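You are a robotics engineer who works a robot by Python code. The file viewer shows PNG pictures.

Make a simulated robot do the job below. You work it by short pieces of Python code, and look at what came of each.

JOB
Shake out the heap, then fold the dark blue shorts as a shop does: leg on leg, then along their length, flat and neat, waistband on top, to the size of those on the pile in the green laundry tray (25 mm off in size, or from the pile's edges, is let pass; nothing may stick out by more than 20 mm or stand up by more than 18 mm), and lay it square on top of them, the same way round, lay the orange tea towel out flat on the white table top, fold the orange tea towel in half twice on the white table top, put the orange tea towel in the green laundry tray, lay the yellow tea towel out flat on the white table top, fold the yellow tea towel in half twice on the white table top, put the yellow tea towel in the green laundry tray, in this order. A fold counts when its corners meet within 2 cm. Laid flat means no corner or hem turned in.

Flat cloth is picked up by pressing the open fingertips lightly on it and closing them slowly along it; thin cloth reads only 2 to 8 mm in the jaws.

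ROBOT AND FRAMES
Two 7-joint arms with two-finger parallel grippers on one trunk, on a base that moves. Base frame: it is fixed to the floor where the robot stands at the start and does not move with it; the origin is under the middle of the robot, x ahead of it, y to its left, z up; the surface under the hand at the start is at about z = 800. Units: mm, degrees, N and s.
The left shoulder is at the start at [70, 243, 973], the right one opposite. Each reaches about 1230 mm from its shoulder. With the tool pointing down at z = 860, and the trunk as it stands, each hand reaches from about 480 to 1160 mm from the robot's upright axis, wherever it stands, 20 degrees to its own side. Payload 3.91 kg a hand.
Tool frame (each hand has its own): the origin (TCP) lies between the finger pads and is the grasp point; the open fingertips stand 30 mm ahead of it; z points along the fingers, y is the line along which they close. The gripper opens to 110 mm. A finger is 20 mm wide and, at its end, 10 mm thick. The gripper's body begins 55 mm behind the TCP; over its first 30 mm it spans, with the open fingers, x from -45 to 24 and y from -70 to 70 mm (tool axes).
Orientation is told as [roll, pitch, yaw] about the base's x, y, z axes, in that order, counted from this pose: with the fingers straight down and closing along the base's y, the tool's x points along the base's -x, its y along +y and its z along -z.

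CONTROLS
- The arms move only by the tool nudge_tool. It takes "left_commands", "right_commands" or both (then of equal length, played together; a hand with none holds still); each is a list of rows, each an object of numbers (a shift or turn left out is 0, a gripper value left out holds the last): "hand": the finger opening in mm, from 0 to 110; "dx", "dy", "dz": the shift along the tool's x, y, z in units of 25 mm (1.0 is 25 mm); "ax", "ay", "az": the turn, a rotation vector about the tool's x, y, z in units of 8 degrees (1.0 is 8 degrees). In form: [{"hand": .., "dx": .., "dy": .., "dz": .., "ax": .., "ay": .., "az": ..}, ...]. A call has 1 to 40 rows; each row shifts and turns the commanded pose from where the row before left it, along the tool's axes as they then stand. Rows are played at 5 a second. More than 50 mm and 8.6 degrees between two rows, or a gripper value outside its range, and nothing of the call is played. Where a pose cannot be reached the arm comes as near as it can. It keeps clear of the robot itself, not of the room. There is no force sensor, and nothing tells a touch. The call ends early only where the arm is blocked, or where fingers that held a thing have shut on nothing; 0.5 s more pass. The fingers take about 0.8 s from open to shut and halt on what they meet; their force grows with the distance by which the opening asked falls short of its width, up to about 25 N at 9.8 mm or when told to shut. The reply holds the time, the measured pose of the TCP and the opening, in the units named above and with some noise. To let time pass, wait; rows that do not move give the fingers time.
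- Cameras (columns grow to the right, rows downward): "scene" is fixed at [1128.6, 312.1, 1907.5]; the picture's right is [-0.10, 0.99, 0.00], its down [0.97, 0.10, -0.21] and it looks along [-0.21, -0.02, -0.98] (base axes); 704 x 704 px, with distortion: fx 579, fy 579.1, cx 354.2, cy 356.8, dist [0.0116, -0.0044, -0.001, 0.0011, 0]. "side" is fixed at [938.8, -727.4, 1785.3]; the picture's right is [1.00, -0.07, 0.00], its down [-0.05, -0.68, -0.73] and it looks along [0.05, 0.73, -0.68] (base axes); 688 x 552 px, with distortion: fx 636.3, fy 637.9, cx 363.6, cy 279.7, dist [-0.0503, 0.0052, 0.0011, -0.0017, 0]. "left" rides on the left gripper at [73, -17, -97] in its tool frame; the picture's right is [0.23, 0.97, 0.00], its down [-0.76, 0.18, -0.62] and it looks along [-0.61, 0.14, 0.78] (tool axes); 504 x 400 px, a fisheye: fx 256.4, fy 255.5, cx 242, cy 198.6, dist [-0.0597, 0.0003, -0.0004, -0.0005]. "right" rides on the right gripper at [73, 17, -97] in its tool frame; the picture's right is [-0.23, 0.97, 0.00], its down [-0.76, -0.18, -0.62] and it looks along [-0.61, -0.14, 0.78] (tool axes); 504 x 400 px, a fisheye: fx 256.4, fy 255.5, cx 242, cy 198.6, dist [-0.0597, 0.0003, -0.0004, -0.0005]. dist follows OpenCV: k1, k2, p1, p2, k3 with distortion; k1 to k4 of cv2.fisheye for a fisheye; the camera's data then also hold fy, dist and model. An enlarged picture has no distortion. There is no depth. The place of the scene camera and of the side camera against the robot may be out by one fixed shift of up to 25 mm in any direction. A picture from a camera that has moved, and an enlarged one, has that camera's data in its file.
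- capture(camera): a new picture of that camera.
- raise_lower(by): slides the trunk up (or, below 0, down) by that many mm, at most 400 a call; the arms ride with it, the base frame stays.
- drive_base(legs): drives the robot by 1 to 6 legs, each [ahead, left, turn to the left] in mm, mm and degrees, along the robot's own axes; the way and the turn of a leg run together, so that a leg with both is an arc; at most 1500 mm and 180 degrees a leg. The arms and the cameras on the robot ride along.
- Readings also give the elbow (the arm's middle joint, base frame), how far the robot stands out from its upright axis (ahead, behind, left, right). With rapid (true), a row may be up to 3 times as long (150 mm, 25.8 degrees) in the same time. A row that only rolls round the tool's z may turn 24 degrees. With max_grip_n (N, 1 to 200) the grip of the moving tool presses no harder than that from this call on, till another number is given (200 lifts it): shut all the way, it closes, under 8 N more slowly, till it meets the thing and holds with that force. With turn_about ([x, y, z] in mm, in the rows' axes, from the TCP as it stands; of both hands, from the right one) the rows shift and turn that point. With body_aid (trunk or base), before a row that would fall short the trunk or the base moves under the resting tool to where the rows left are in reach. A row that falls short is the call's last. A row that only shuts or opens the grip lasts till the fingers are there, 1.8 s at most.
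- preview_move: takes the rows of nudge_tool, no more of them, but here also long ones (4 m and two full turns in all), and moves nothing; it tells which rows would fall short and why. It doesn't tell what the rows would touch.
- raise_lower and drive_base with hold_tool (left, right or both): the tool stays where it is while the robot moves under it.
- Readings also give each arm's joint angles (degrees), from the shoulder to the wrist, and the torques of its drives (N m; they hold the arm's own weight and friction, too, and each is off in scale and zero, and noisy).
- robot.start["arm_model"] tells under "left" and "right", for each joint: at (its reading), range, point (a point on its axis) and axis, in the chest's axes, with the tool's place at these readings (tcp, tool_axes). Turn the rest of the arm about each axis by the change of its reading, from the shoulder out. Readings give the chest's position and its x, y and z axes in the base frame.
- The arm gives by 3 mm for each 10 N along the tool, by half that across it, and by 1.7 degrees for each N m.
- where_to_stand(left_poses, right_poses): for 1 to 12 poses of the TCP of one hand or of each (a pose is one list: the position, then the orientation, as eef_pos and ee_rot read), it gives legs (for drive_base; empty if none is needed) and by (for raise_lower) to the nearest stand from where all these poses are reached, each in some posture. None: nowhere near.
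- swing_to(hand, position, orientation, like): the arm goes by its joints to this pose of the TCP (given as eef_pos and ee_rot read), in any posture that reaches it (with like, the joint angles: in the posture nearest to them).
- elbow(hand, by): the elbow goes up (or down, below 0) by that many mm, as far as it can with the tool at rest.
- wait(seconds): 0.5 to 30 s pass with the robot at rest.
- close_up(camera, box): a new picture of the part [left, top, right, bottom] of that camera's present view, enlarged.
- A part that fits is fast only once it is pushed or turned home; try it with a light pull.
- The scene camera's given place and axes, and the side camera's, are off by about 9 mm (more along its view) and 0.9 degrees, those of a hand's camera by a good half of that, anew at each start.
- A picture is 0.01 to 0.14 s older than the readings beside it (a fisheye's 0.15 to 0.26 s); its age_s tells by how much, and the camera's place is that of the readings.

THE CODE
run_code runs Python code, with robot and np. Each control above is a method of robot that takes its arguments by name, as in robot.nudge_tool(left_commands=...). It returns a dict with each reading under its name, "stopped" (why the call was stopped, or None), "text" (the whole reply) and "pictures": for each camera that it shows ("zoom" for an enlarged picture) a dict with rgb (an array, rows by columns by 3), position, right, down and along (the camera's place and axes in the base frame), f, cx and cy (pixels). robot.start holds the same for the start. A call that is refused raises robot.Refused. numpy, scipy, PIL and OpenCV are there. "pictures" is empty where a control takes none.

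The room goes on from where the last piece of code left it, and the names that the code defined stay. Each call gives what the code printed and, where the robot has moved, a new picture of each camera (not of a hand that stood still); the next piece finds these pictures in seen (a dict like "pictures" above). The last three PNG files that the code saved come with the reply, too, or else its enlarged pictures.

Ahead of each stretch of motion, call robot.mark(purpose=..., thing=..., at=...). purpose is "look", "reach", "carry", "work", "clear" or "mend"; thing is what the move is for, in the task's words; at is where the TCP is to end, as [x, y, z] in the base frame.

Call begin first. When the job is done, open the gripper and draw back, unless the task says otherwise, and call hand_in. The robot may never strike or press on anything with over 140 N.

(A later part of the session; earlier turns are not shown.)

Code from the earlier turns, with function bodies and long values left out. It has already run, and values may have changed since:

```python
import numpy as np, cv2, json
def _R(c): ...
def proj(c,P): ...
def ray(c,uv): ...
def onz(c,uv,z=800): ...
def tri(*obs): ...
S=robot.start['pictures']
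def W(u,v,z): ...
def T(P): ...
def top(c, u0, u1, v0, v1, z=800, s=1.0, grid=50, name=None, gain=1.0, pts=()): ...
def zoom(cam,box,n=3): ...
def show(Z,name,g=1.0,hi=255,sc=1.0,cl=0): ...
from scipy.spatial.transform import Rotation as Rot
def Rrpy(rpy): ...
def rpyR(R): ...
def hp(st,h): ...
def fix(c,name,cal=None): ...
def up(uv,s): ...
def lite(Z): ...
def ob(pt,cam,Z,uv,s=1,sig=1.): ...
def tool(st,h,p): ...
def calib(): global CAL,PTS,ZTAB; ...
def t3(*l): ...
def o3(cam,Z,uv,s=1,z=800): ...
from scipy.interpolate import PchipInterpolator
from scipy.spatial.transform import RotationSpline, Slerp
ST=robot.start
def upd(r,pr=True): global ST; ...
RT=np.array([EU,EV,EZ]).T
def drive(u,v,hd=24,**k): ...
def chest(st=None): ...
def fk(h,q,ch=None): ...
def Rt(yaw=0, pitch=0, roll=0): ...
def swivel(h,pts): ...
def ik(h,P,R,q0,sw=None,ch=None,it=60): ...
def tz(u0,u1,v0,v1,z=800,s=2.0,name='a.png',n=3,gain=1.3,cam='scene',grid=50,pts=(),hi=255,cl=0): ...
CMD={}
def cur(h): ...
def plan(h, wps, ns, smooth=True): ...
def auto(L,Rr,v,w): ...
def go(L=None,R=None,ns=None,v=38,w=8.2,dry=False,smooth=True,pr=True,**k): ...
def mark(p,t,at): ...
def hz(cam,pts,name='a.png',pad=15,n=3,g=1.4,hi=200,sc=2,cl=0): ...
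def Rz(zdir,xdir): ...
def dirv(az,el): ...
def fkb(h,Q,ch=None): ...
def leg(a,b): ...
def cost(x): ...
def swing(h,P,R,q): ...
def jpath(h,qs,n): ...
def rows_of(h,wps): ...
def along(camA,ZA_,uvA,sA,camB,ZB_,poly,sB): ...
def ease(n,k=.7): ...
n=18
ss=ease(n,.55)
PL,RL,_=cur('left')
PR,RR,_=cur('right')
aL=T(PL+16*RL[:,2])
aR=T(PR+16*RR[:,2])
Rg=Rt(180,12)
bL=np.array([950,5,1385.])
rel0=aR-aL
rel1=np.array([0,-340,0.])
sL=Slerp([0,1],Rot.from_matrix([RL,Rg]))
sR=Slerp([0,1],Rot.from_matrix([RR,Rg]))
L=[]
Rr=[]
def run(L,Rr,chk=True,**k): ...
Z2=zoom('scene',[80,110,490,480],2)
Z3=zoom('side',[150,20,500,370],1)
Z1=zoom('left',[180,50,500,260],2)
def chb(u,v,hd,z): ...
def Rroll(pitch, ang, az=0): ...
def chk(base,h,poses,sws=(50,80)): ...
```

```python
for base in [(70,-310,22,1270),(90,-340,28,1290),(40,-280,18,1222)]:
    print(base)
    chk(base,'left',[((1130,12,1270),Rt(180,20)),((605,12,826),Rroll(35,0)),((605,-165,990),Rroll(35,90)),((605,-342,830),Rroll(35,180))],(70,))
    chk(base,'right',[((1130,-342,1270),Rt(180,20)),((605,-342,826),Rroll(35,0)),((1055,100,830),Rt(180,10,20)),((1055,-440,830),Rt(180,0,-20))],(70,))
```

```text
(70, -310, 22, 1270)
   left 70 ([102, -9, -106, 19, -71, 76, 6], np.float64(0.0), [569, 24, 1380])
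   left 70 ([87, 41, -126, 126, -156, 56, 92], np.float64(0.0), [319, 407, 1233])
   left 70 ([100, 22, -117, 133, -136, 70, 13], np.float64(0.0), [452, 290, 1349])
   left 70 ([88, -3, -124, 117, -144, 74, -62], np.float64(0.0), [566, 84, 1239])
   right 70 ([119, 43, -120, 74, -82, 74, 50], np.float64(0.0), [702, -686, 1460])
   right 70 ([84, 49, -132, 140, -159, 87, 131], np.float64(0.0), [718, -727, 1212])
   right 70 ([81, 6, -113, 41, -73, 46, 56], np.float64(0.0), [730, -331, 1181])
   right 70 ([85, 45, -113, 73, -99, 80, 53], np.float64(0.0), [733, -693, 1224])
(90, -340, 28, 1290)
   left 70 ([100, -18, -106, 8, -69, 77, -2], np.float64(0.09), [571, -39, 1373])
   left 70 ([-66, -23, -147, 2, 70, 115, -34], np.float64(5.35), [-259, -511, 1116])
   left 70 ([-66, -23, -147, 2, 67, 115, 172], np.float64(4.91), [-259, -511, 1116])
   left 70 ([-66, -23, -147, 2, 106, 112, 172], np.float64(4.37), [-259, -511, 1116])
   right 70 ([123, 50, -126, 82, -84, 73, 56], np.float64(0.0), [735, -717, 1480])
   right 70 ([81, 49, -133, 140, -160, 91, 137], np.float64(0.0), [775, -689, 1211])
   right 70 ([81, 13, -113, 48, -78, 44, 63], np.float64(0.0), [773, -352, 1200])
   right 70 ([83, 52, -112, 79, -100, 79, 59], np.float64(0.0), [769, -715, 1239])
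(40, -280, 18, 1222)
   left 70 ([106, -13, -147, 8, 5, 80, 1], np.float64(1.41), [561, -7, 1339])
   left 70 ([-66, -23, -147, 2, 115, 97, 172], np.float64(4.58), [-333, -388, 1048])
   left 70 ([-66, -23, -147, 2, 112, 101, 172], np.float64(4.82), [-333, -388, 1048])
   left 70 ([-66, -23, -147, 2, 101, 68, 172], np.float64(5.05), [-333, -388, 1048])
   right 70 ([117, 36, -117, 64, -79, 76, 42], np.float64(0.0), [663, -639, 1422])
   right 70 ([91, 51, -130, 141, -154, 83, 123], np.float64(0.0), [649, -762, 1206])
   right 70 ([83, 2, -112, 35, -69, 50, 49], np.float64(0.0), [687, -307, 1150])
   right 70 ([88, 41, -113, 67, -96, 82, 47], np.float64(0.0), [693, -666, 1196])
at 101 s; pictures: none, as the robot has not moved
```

```python
mark('work','dark blue shorts',(947,12,1470))
r=upd(robot.raise_lower(by=70),False); CMD.clear()
R12=Rt(180,12); zs=[1470,1470,1380,1470,1380,1470,1380,1420]; ns=[2,1,1,1,1,1,1,2]
L=[((947,12,z),R12,None) for z in zs]; Rr=[((947,-342,z),R12,None) for z in zs]
r=go(L=L,R=Rr,ns=ns,smooth=False,rapid=True)
```

```text
left [ 945.8   10.6 1422.1] rpy(table) [1.000e-01 1.230e+01 1.798e+02] gap 2.2 q [ 128   48 -109   94  -73   90   43] elb [ 512.  322. 1523.]
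right [ 945.4 -342.5 1422.4] rpy(table) [  0.2  12.1 179.9] gap 2.2 q [ 139   21 -126   90  -55   73   53] elb [ 554. -711. 1668.]
base [ 127. -300.] 24.2 chest z 1292.1 t 106.1
at 106 s; pictures: scene, right, left, side
```

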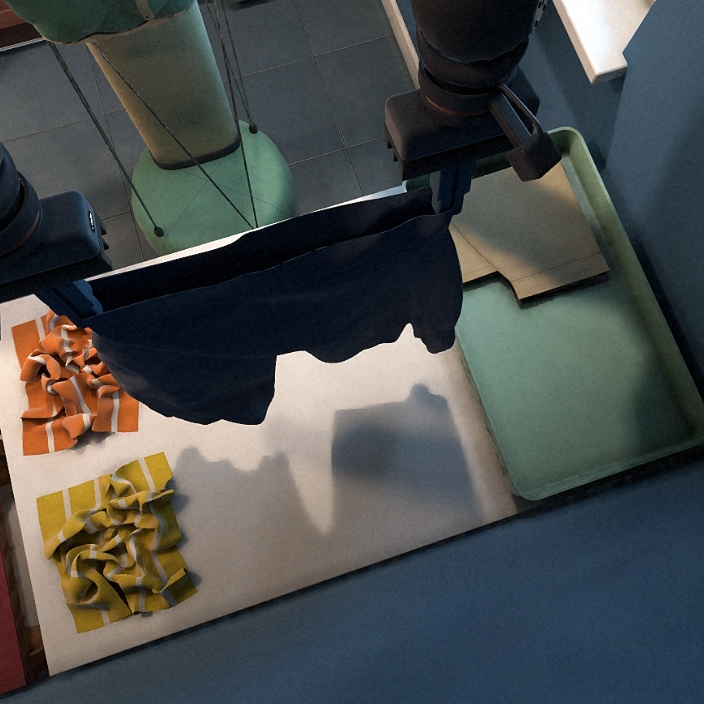

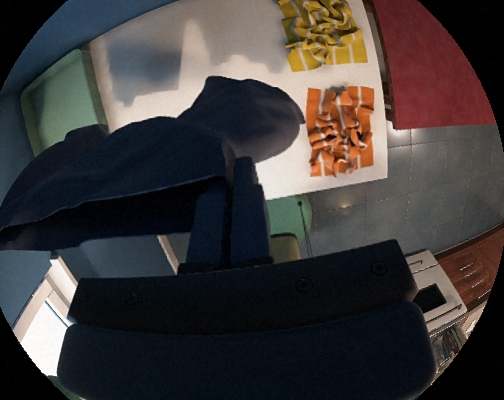

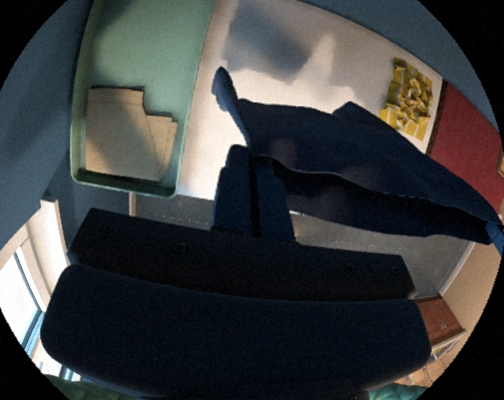

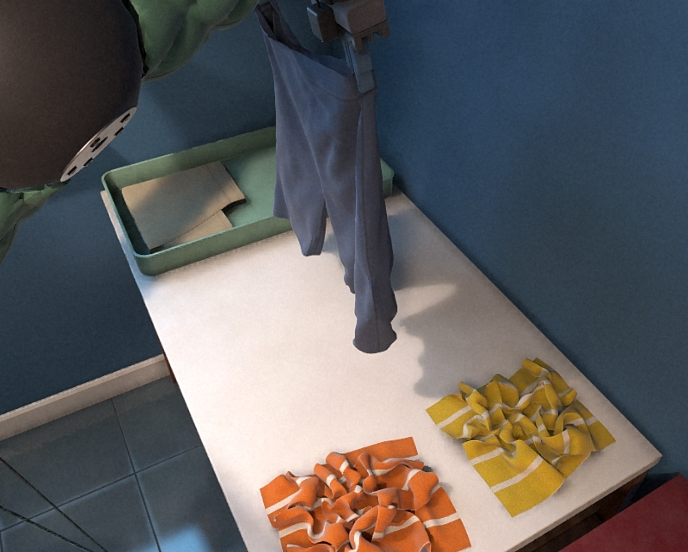

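```python
def curve(pts,ns):
    t=np.r_[0,np.cumsum(ns)]; return PchipInterpolator(t,np.array(pts,float))(np.arange(1,t[-1]+1))
def tcp(p,R,k=16): return np.array(p,float)-k*T(R[:,2])
C=curve([(950,1405,12),(1040,1385,12),(1125,1325,14),(1105,1270,16),(1020,1200,20),(865,1100,26),(750,1000,30),(667,900,33),(630,842,35),(617,817,35)],[5,5,2,3,6,5,4,3,3])
L=[(tcp((u,12,z),Rt(180,p)),Rt(180,p),None) for u,z,p in C]; Rr=[(tcp((u,-342,z),Rt(180,p)),Rt(180,p),None) for u,z,p in C]
mark('work','dark blue shorts',L[-1][0])
r=run(L,Rr)
```

```text
left max row 39.9 1.4
right max row 39.9 1.4
left hand would fall short: row 33, 35 (row 33: joint 5 at its end (1 is at the shoulder); short by 15.0 mm and 0.0 degrees; another posture of the arm reaches the last pose; with body_aid the robot looks for a place from which the rows are in reach)
at 106 s; pictures: scene, side
```

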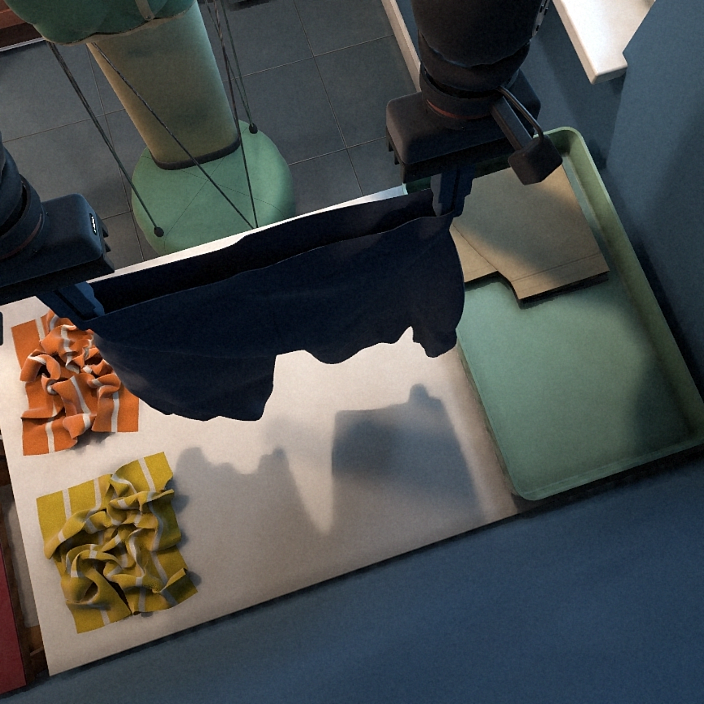

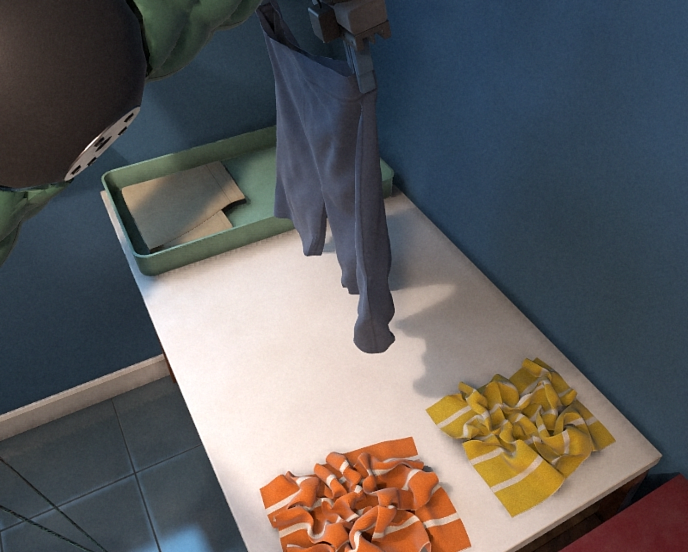

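```python
mark('work','dark blue shorts',L[-1][0])
r=drive(60,-380,hold_tool='both'); CMD.clear()
r=run(L,Rr)
```

```text
left [ 944.6   12.8 1421. ] rpy(table) [1.000e-01 1.220e+01 1.796e+02] gap 2.2 q [ 125   48 -109   82  -75   90   31] elb [ 457.  241. 1510.]
right [ 944.9 -339.9 1421.6] rpy(table) [   0.3   11.9 -179.7] gap 2.2 q [ 133   12 -123   75  -54   76   50] elb [ 538. -700. 1644.]
base [  59. -381.] 23.7 chest z 1293.6 t 109.7
left max row 39.9 1.4
right max row 39.9 1.4
left [607.   11.7 830.5] rpy(table) [ -0.2  34.9 180. ] gap 2.2 q [  77   77 -119  132 -164   54   87] elb [ 276.  385. 1241.]
right [ 607.9 -341.9  831.1] rpy(table) [ -0.5  35.1 179.7] gap 2.2 q [  92   12 -133  125 -147   77  134] elb [ 666. -710. 1287.]
base [  59. -381.] 23.7 chest z 1293.2 t 117.4
at 117 s; pictures: scene, right, left, side
```

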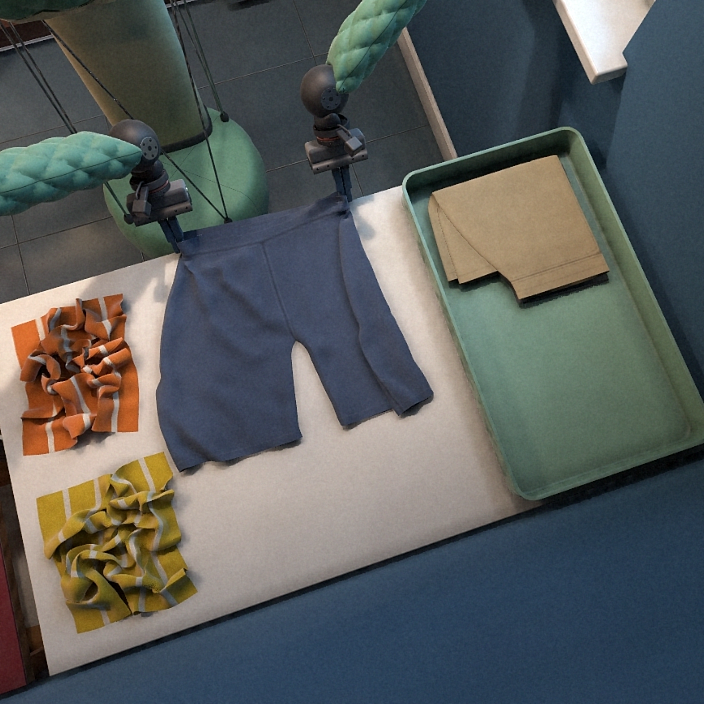

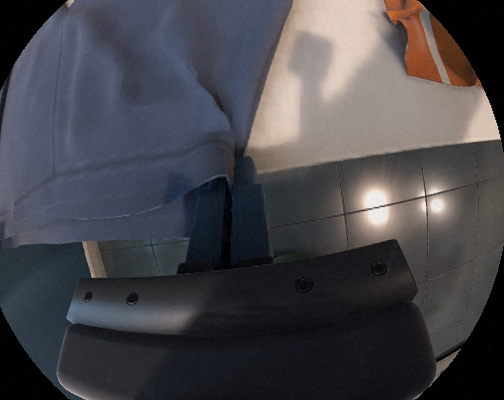

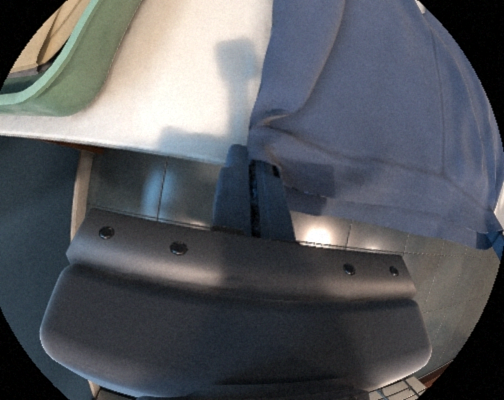

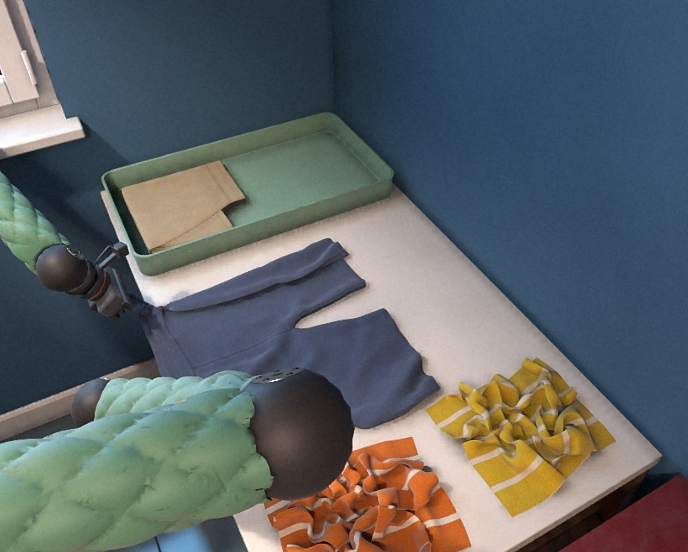

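```python
ZA=tz(560,1130,-520,160,z=803,s=2,hi=190,gain=1.7,cl=1.8)
Z3=zoom('side',[270,220,460,430],3); show(Z3,'c.png',g=1.6,hi=170,sc=2,cl=2)
ZB=tz(900,1120,-480,120,z=803,s=2.6,hi=170,gain=1.7,cl=2.2,name='b.png',n=4)
```

```text
at 118 s; pictures: a.png, c.png, b.png
```

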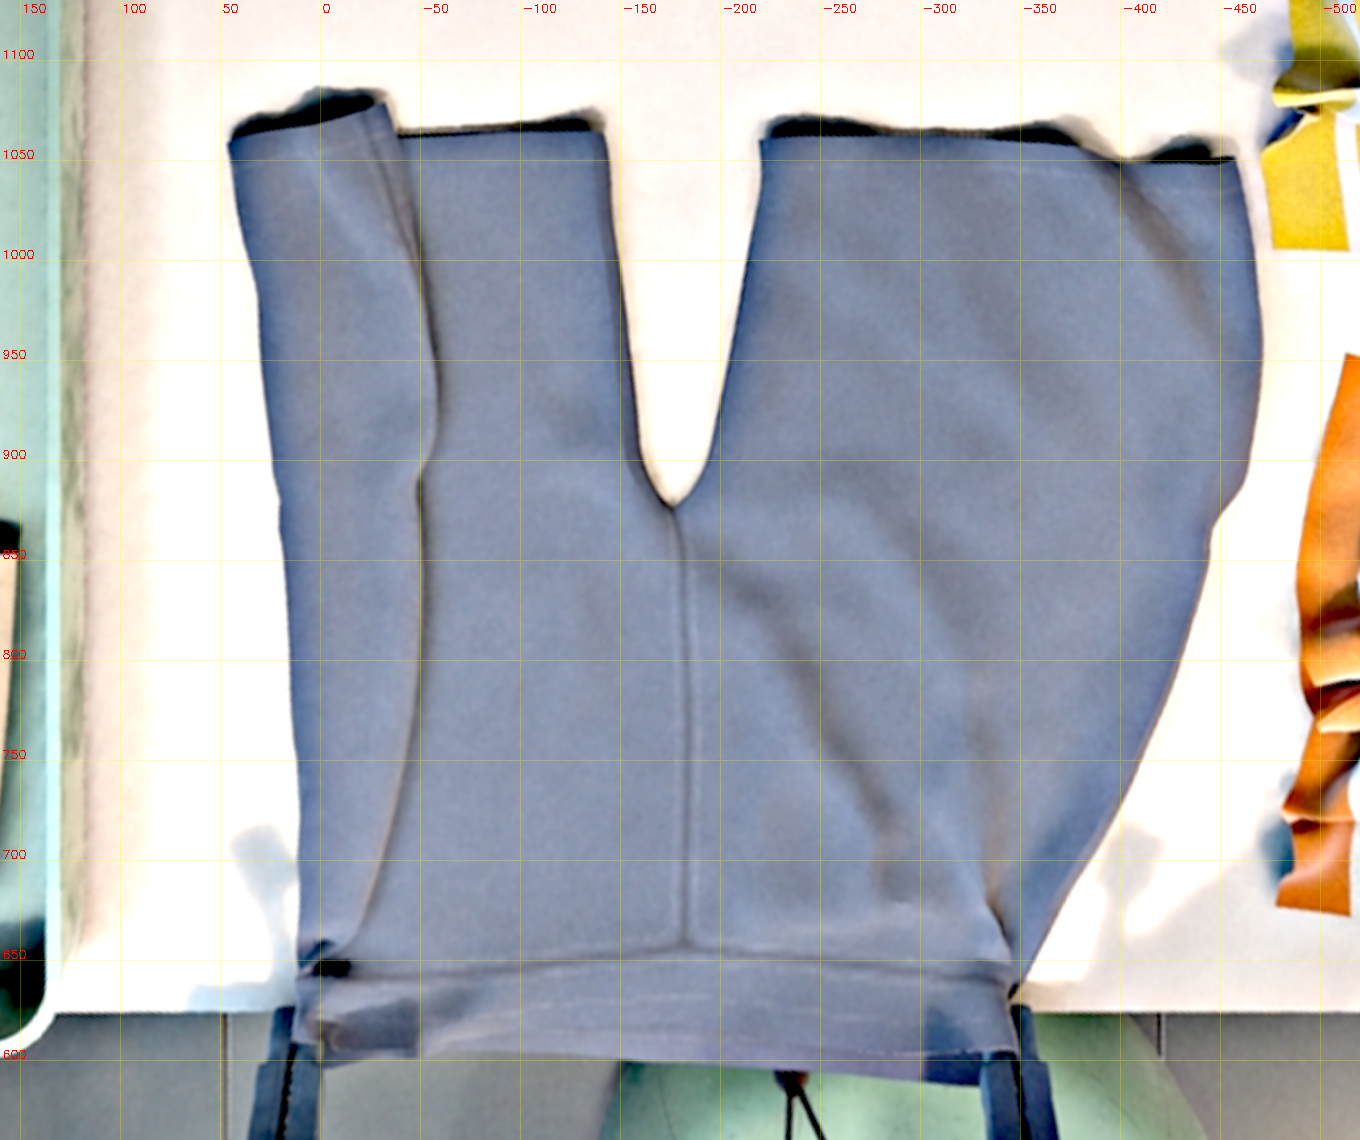

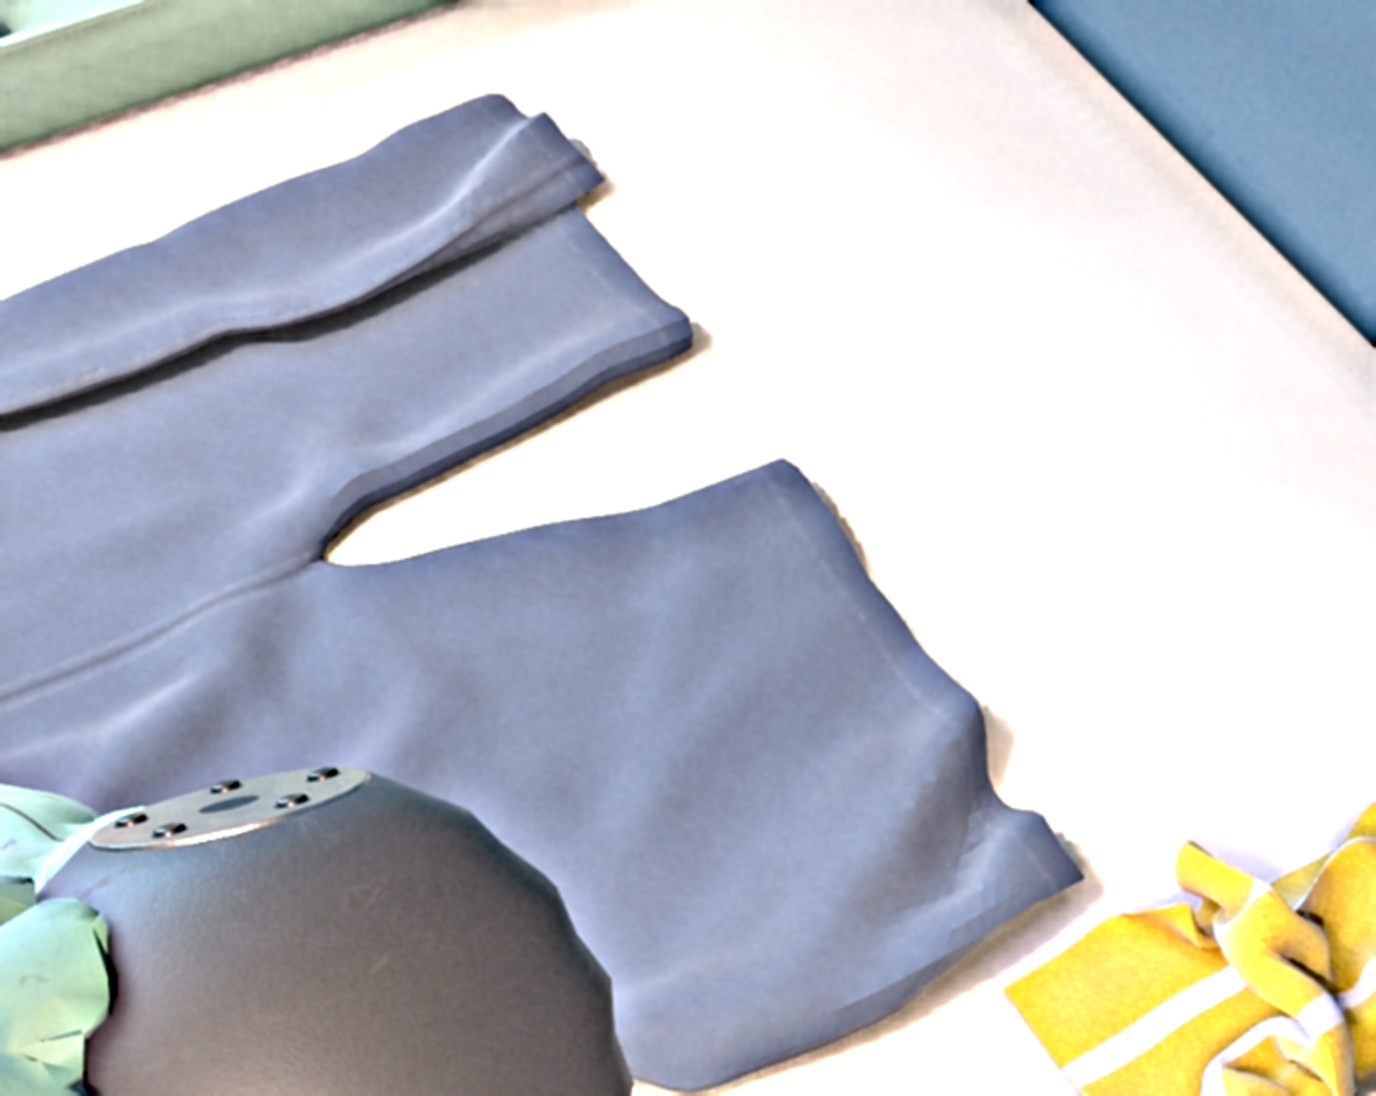

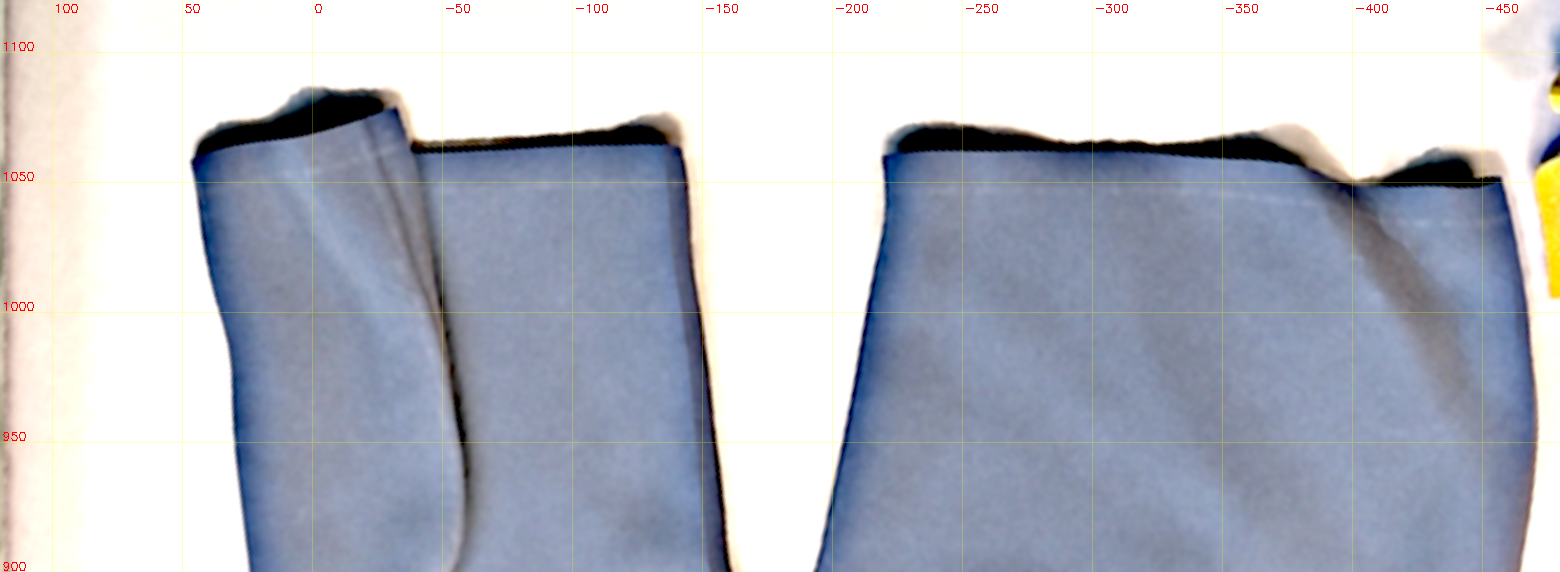

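```python
def px(u0,u1,v0,v1,s,x,y,z=803): return proj(fix(ZB,'scene'),W(u1-y/s,v1-x/s,z))
for n,a,b in [('corner',(398,108),(604,178)),('ridge',(325,133),(545,114)),('fold',(193,160),(500,95)),('inner',(680,148),(692,335)),('Rcorner',(1502,178),(1083,878)),('Rwr',(1290,162),(980,705))]:
    print(n,t3(('scene',ZB,px(900,1120,-480,120,2.6,*a),1),('side',Z3,b,2)))
P,R,_=cur('right'); p=T(P); zt=T(R[:,2])
mark('clear','dark blue shorts',(640,-340,960))
r=go(R=[(None,None,16),(p-42*zt,R,16),((640,-340,960),Rt(180,20),36)],ns=[2,3,4])
mark('reach','dark blue shorts',(1053,-29,900))
r=drive(85,-350,24+22,hold_tool='left'); CMD.clear()
```

```text
corner (array([1078.,  -33.,  809.]), [0.7, 0.7])
ridge (array([1068.,   -6.,  830.]), [4.4, 4.4])
fold (array([1061.,   43.,  808.]), [2.6, 2.6])
inner (array([1063., -141.,  811.]), [0.4, 0.4])
Rcorner (array([1052., -455.,  811.]), [0.3, 0.3])
Rwr (array([1059., -374.,  817.]), [0.1, 0.1])
left [607.8  12.  830.6] rpy(table) [ -0.2  34.8 180. ] gap 2.2 q [  77   77 -119  132 -164   54   87] elb [ 276.  385. 1242.]
right [ 640.5 -339.4  959.8] rpy(table) [ 1.00e-01  2.01e+01 -1.80e+02] gap 36.3 q [ 104   18 -124  126 -118   66  116] elb [ 642. -763. 1405.]
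base [  59. -381.] 23.7 chest z 1293.2 t 120.4
left [610.7   8.8 830.4] rpy(table) [  0.2  35.  180. ] gap 2.2 q [  78   49 -116  126 -158   57   82] elb [ 264.  398. 1197.]
right [611.1 -95.4 959.6] rpy(table) [ 1.00e-01  2.01e+01 -1.58e+02] gap 36.3 q [ 104   18 -124  126 -118   66  116] elb [ 771. -486. 1406.]
base [  94. -349.] 45.9 chest z 1294.5 t 124.0
at 124 s; pictures: scene, right, left, side
```

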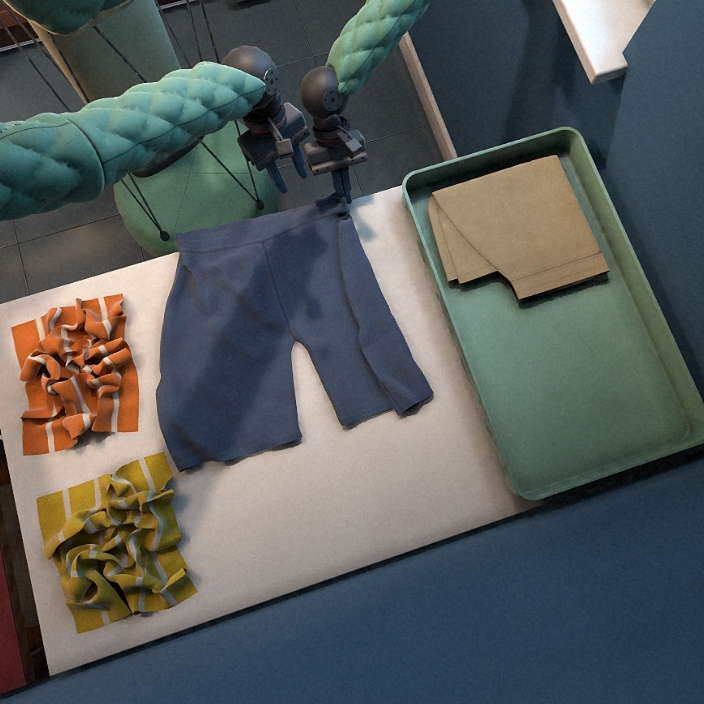

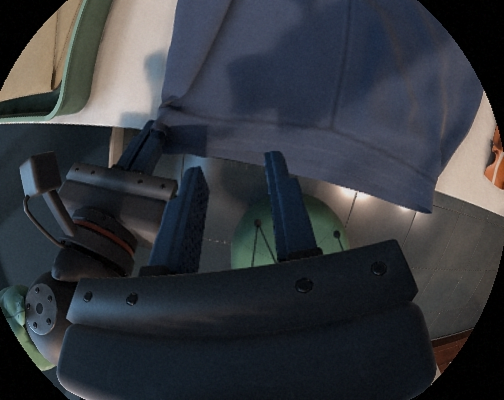

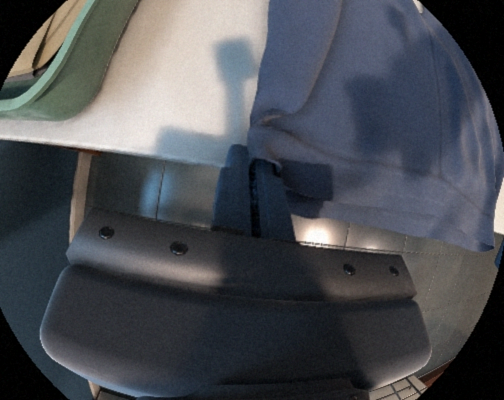

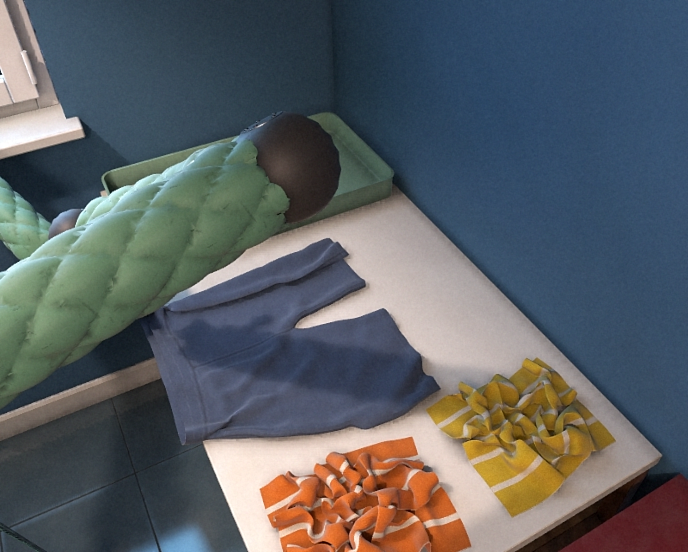

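```python
mark('reach','dark blue shorts',(1052,-27,836))
Rh=Rt(185,0)
wp=[((800,-90,950),Rt(195,12),None),((1050,-27,895),Rh,42)]
print(robot.preview_move(right_commands=plan('right',wp+[((1052,-27,835),Rh,None)],[6,8,3])[0])['text'])
r=go(R=wp,ns=[6,8])
ZH=zoom('right',[150,30,340,220],2); show(ZH,'a.png',g=1.5,hi=190,sc=2,cl=1.8)
top(fix(ZH,'right'),990,1100,-90,60,z=810,s=6,grid=10,name='b.png',gain=1.6)
```

```text
every row is in reach
left [610.6   8.7 831.2] rpy(table) [  0.2  35.  180. ] gap 2.2 q [  78   49 -116  127 -158   57   82] elb [ 263.  399. 1198.]
right [1050.1  -25.7  894.4] rpy(table) [ 2.000e-01 -1.000e-01 -1.749e+02] gap 42.2 q [  88   12 -115   52  -75   69   54] elb [ 769. -418. 1264.]
base [  94. -349.] 45.8 chest z 1293.9 t 127.8
at 128 s; pictures: scene, right, side, a.png, b.png
```

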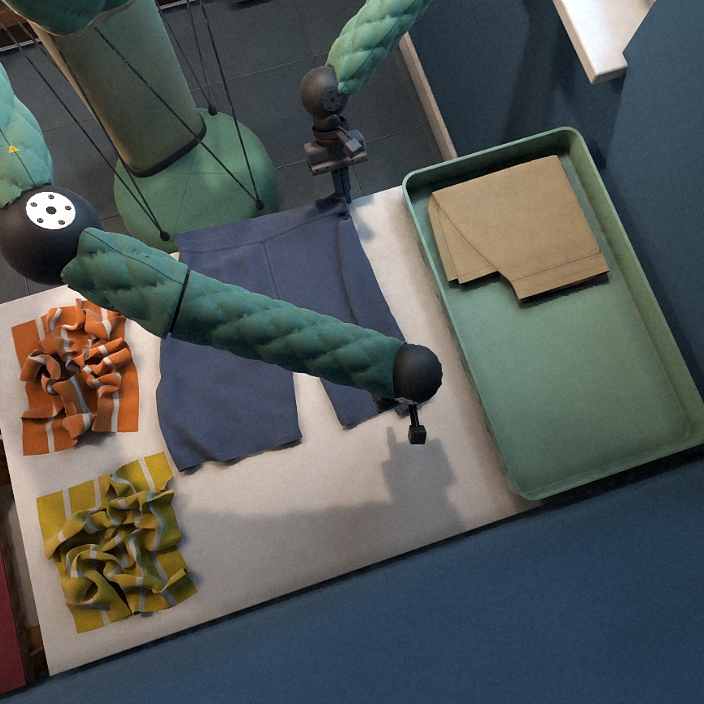

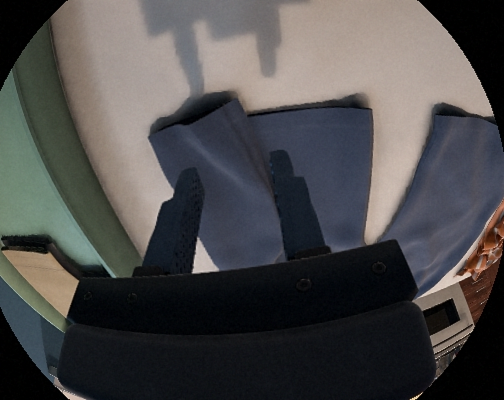

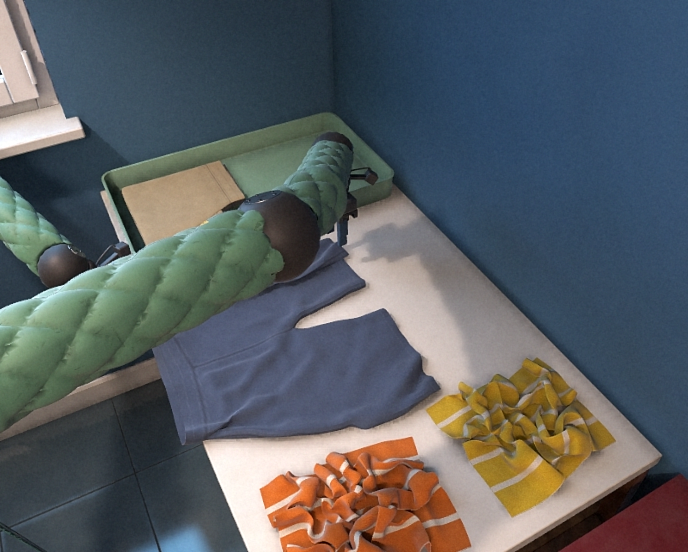

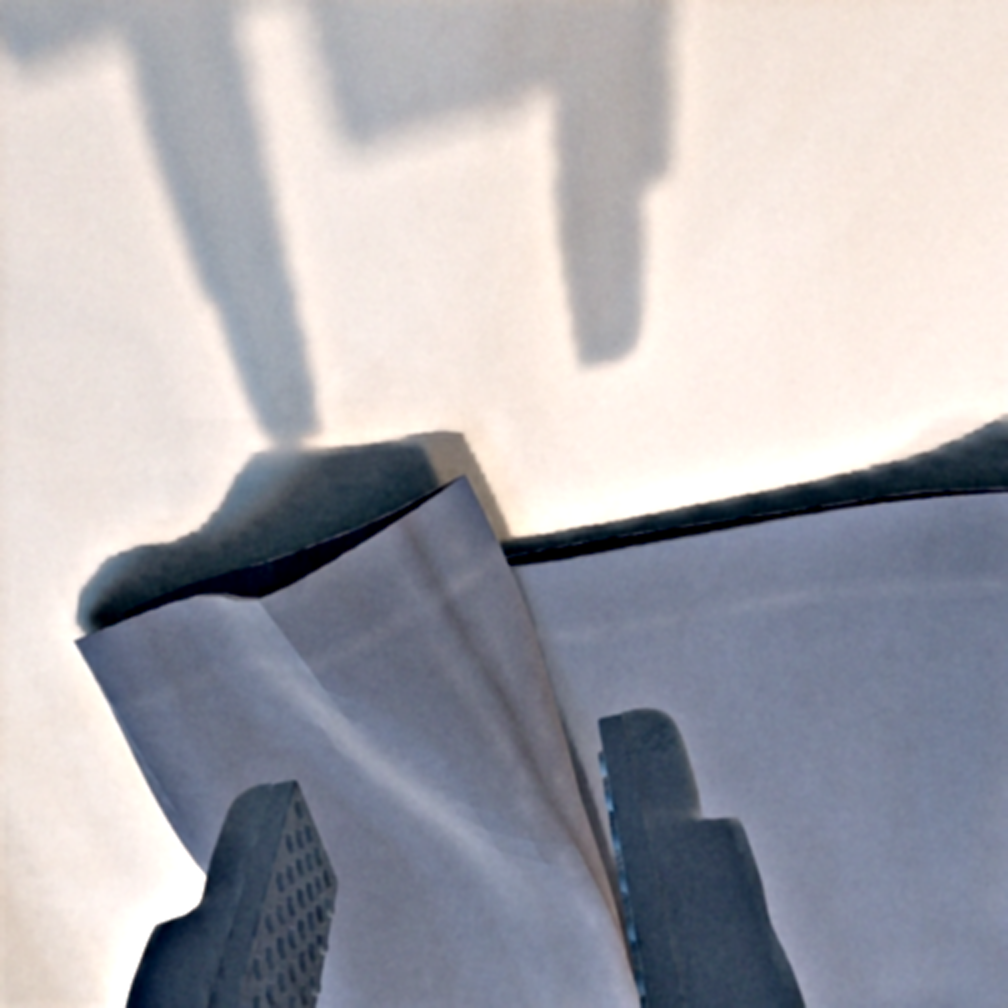

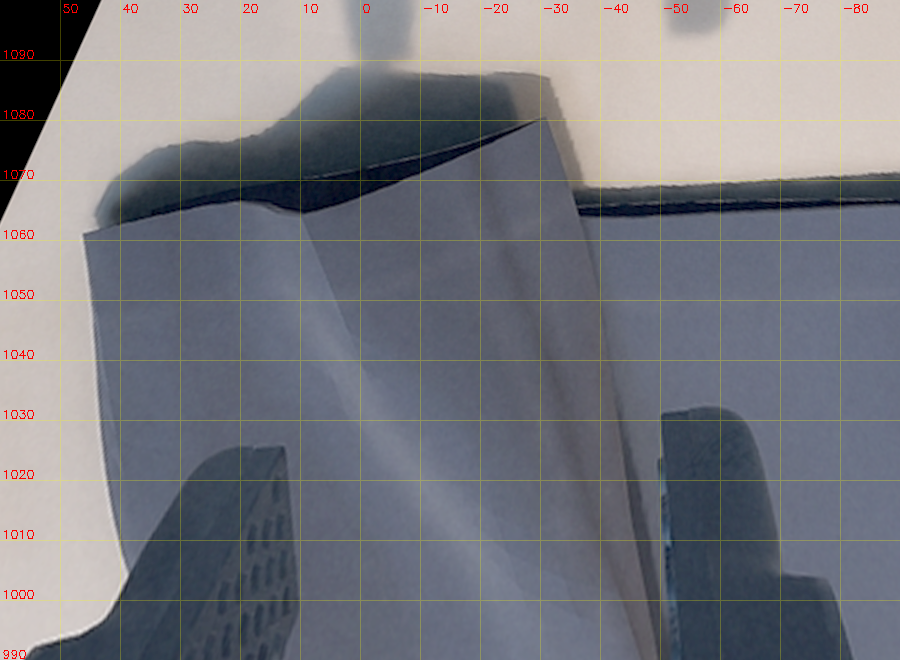

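```python
Rh=Rt(192,0)
r=go(R=[((1059,-24,852),Rh,40),((1059,-24,835.5),Rh,40)],ns=[3,3])
r=go(R=[(None,None,0),(None,None,0)],ns=[6,2])
ZH=zoom('right',[150,70,340,240],2); show(ZH,'a.png',g=1.6,hi=190,sc=1.8,cl=1.8)
```

```text
left [610.7   8.6 831.6] rpy(table) [  0.2  35.1 180. ] gap 2.2 q [  78   49 -116  127 -158   57   82] elb [ 263.  399. 1198.]
right [1059.4  -23.3  836.2] rpy(table) [-1.000e-01 -3.000e-01 -1.682e+02] gap 39.2 q [  83    9 -114   44  -76   67   44] elb [ 759. -394. 1218.]
base [  94. -349.] 45.8 chest z 1293.9 t 129.4
left [610.7   8.6 831.5] rpy(table) [  0.2  35.1 180. ] gap 2.2 q [  78   49 -116  127 -158   57   82] elb [ 263.  399. 1198.]
right [1058.7  -23.4  835.6] rpy(table) [ 2.000e-01  1.000e-01 -1.682e+02] gap 4.1 q [  84    9 -115   44  -76   67   44] elb [ 759. -394. 1219.]
base [  94. -349.] 45.8 chest z 1293.9 t 132.4
at 132 s; pictures: scene, right, side, a.png
```

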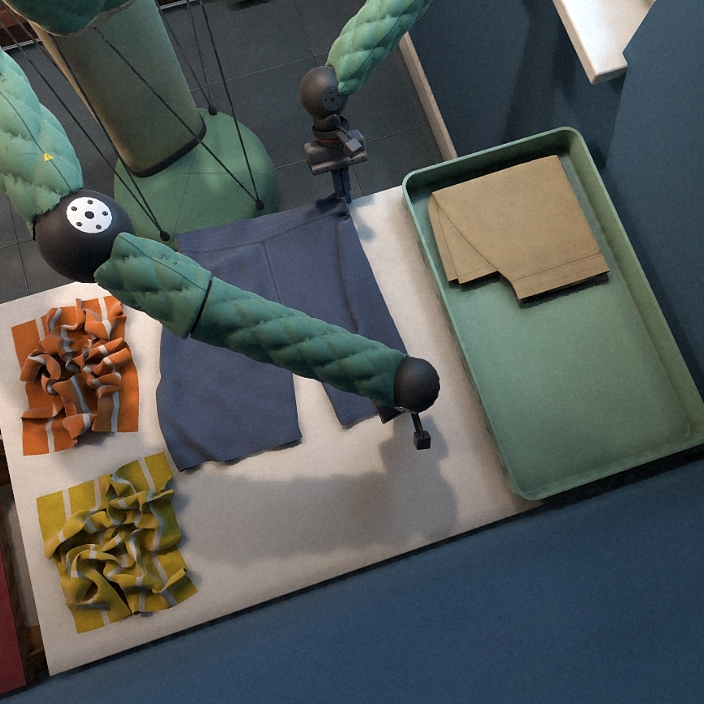

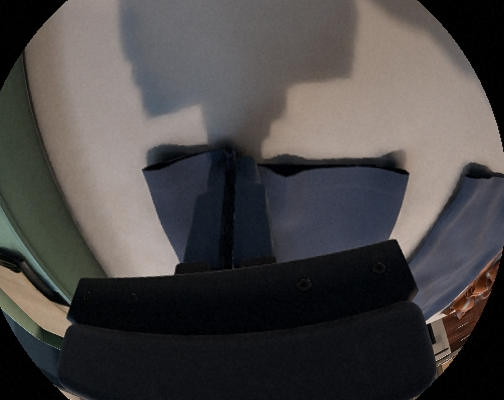

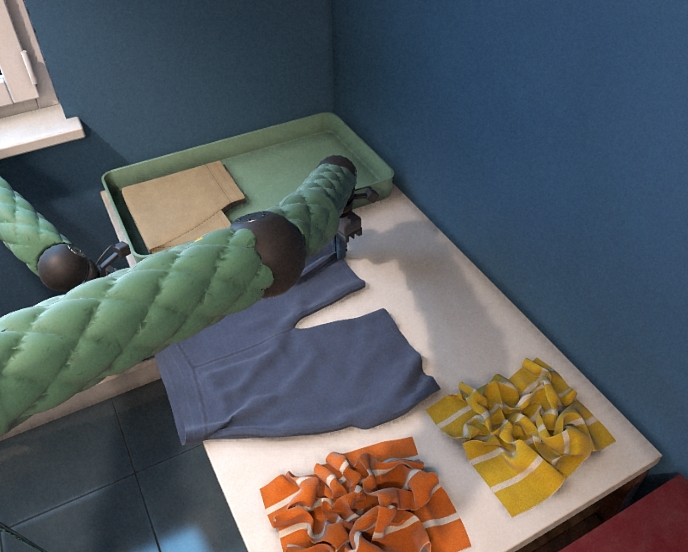

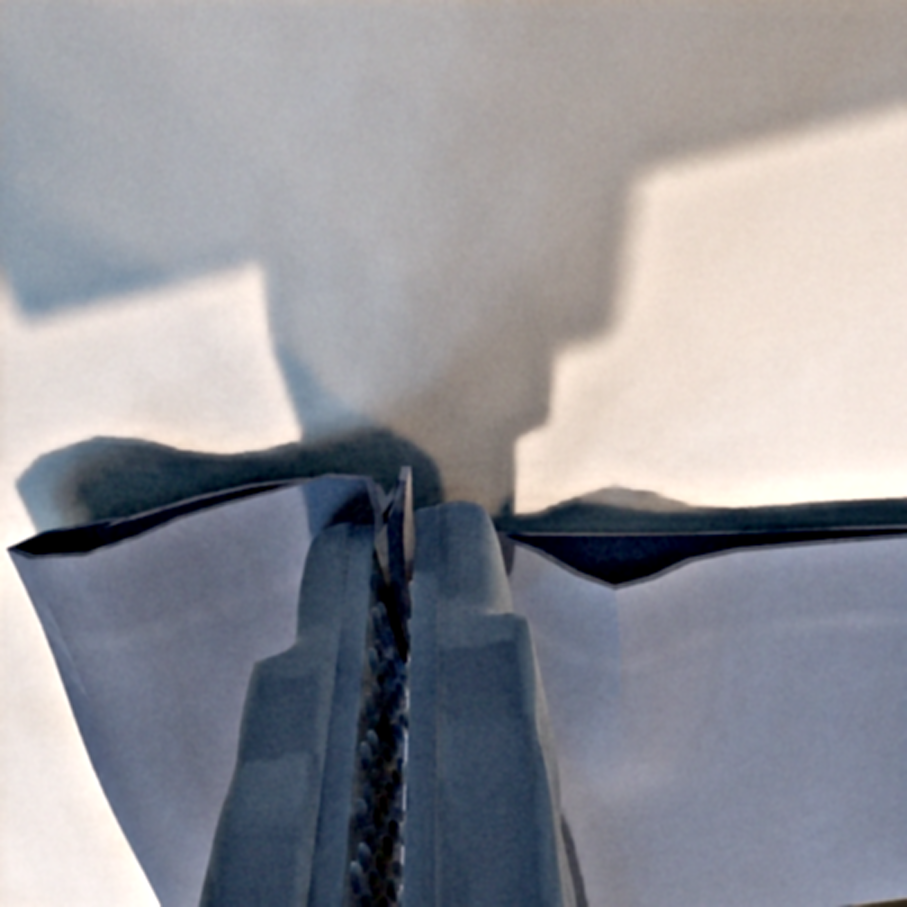

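```python
ZA=tz(570,700,-400,60,z=804,s=3,hi=190,gain=1.7,cl=1.8,grid=20)
def foldpath(vL,vR,n=32):
    aL=T(cur('left')[0]+16*cur('left')[1][:,2]); aR=T(cur('right')[0]+24*cur('right')[1][:,2]); L=[];Rr=[]
    for s in ease(n,.7):
        th=np.pi*s; vc=(aL[1]+vL)/2; r=(aL[1]-vL)/2
        pl=np.array([aL[0]+(616-aL[0])*s,vc+r*np.cos(th),aL[2]+6*s+(r-18)*np.sin(th)]); rl=Rroll(35,180*s); L.append((tcp(pl,rl),rl,None))
        r2=-180-vR; v=-180+r2*np.cos(th); v=-np.logaddexp(-v/22,-(aR[1]+0.5)/22)*22
        k=min(1,s/.35); k=k*k*(3-2*k); pr=np.array([aR[0]+(1038-aR[0])*k,v,aR[2]+4*s+(r2-12)*np.sin(th)]); rr=Rt(192-12*s,0,15*s*s); Rr.append((tcp(pr,rr,24),rr,None))
    return L,Rr
L,Rr=foldpath(-348,-470)
print(np.round([[*l[0],*r[0]] for l,r in zip(L,Rr)][::3])); print(rows_of('left',L)[1:],rows_of('right',Rr)[1:])
print(robot.preview_move(left_commands=rows_of('left',L)[0],right_commands=rows_of('right',Rr)[0])['text'])
```

```text
[[ 611.    8.  837. 1059.  -24.  845.]
 [ 610.    5.  864. 1057.  -24.  891.]
 [ 610.  -10.  903. 1051.  -24.  958.]
 [ 610.  -43.  946. 1042.  -26. 1033.]
 [ 609.  -99.  981. 1038.  -69. 1092.]
 [ 609. -170.  995. 1038. -182. 1115.]
 [ 608. -240.  982. 1038. -297. 1093.]
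 [ 608. -296.  949. 1038. -389. 1034.]
 [ 607. -330.  907. 1038. -445.  961.]
 [ 607. -344.  869. 1038. -470.  894.]
 [ 607. -348.  843. 1038. -476.  848.]]
(np.float64(24.454325920989927), np.float64(7.8624)) (np.float64(40.01698537808664), np.float64(0.9710886262334659))
every row is in reach
at 132 s; pictures: scene, side, a.png
```

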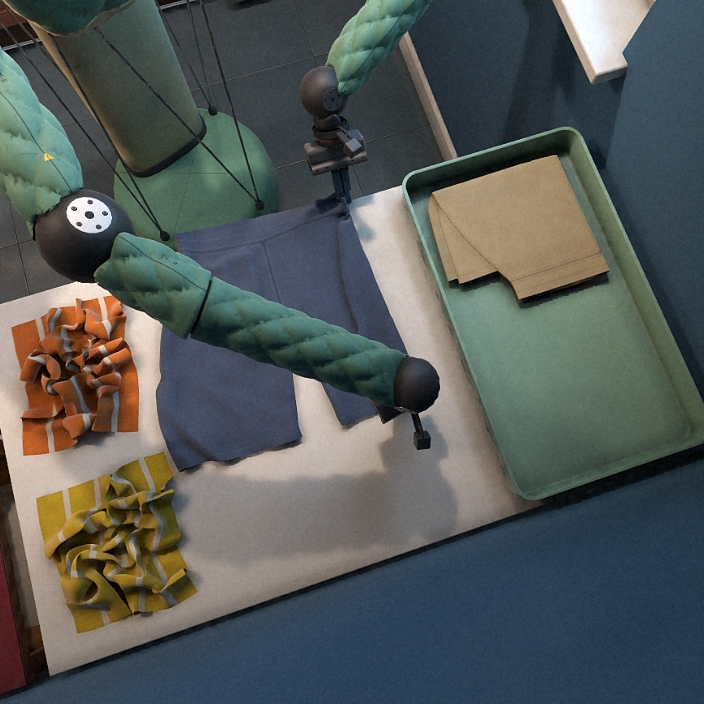

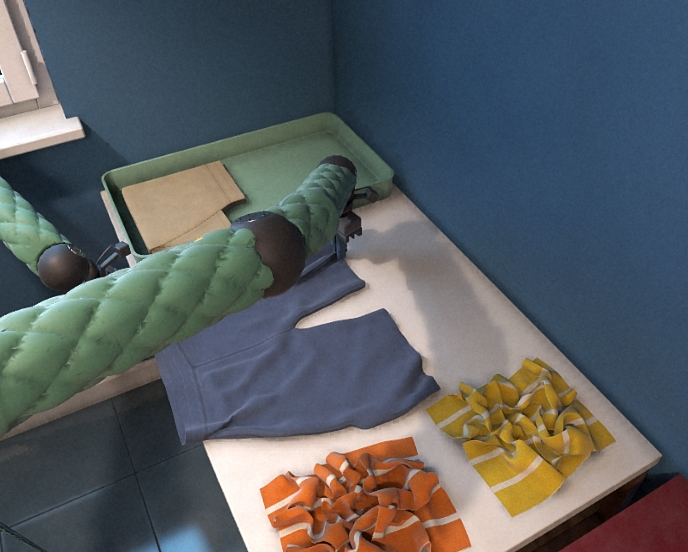

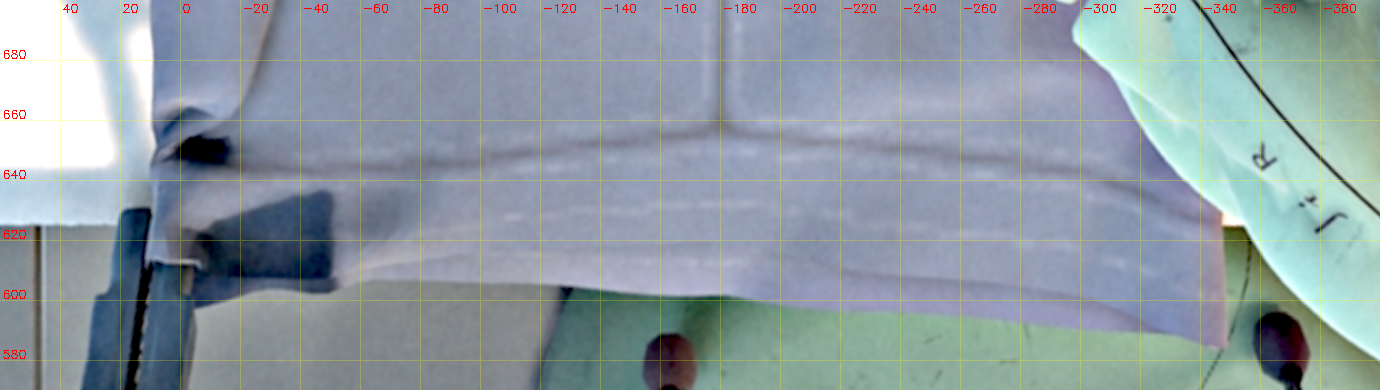

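```python
L,Rr=foldpath(-343,-468)
mark('work','dark blue shorts',Rr[-1][0])
r=run(L,Rr,chk=False)
```

```text
left max row 24.1 7.9
right max row 39.7 1.0
left [ 607.9 -344.6  837.7] rpy(table) [  0.1 -35.    0.2] gap 2.2 q [  96   -7 -133  122 -146   69  -50] elb [ 592.   18. 1329.]
right [1038.3 -473.8  838.5] rpy(table) [-15.2   0.2 179.9] gap 4.1 q [  88   57 -116   84  -76   51   42] elb [ 706. -828. 1267.]
base [  94. -349.] 45.8 chest z 1294.0 t 139.9
at 140 s; pictures: scene, right, left, side
```

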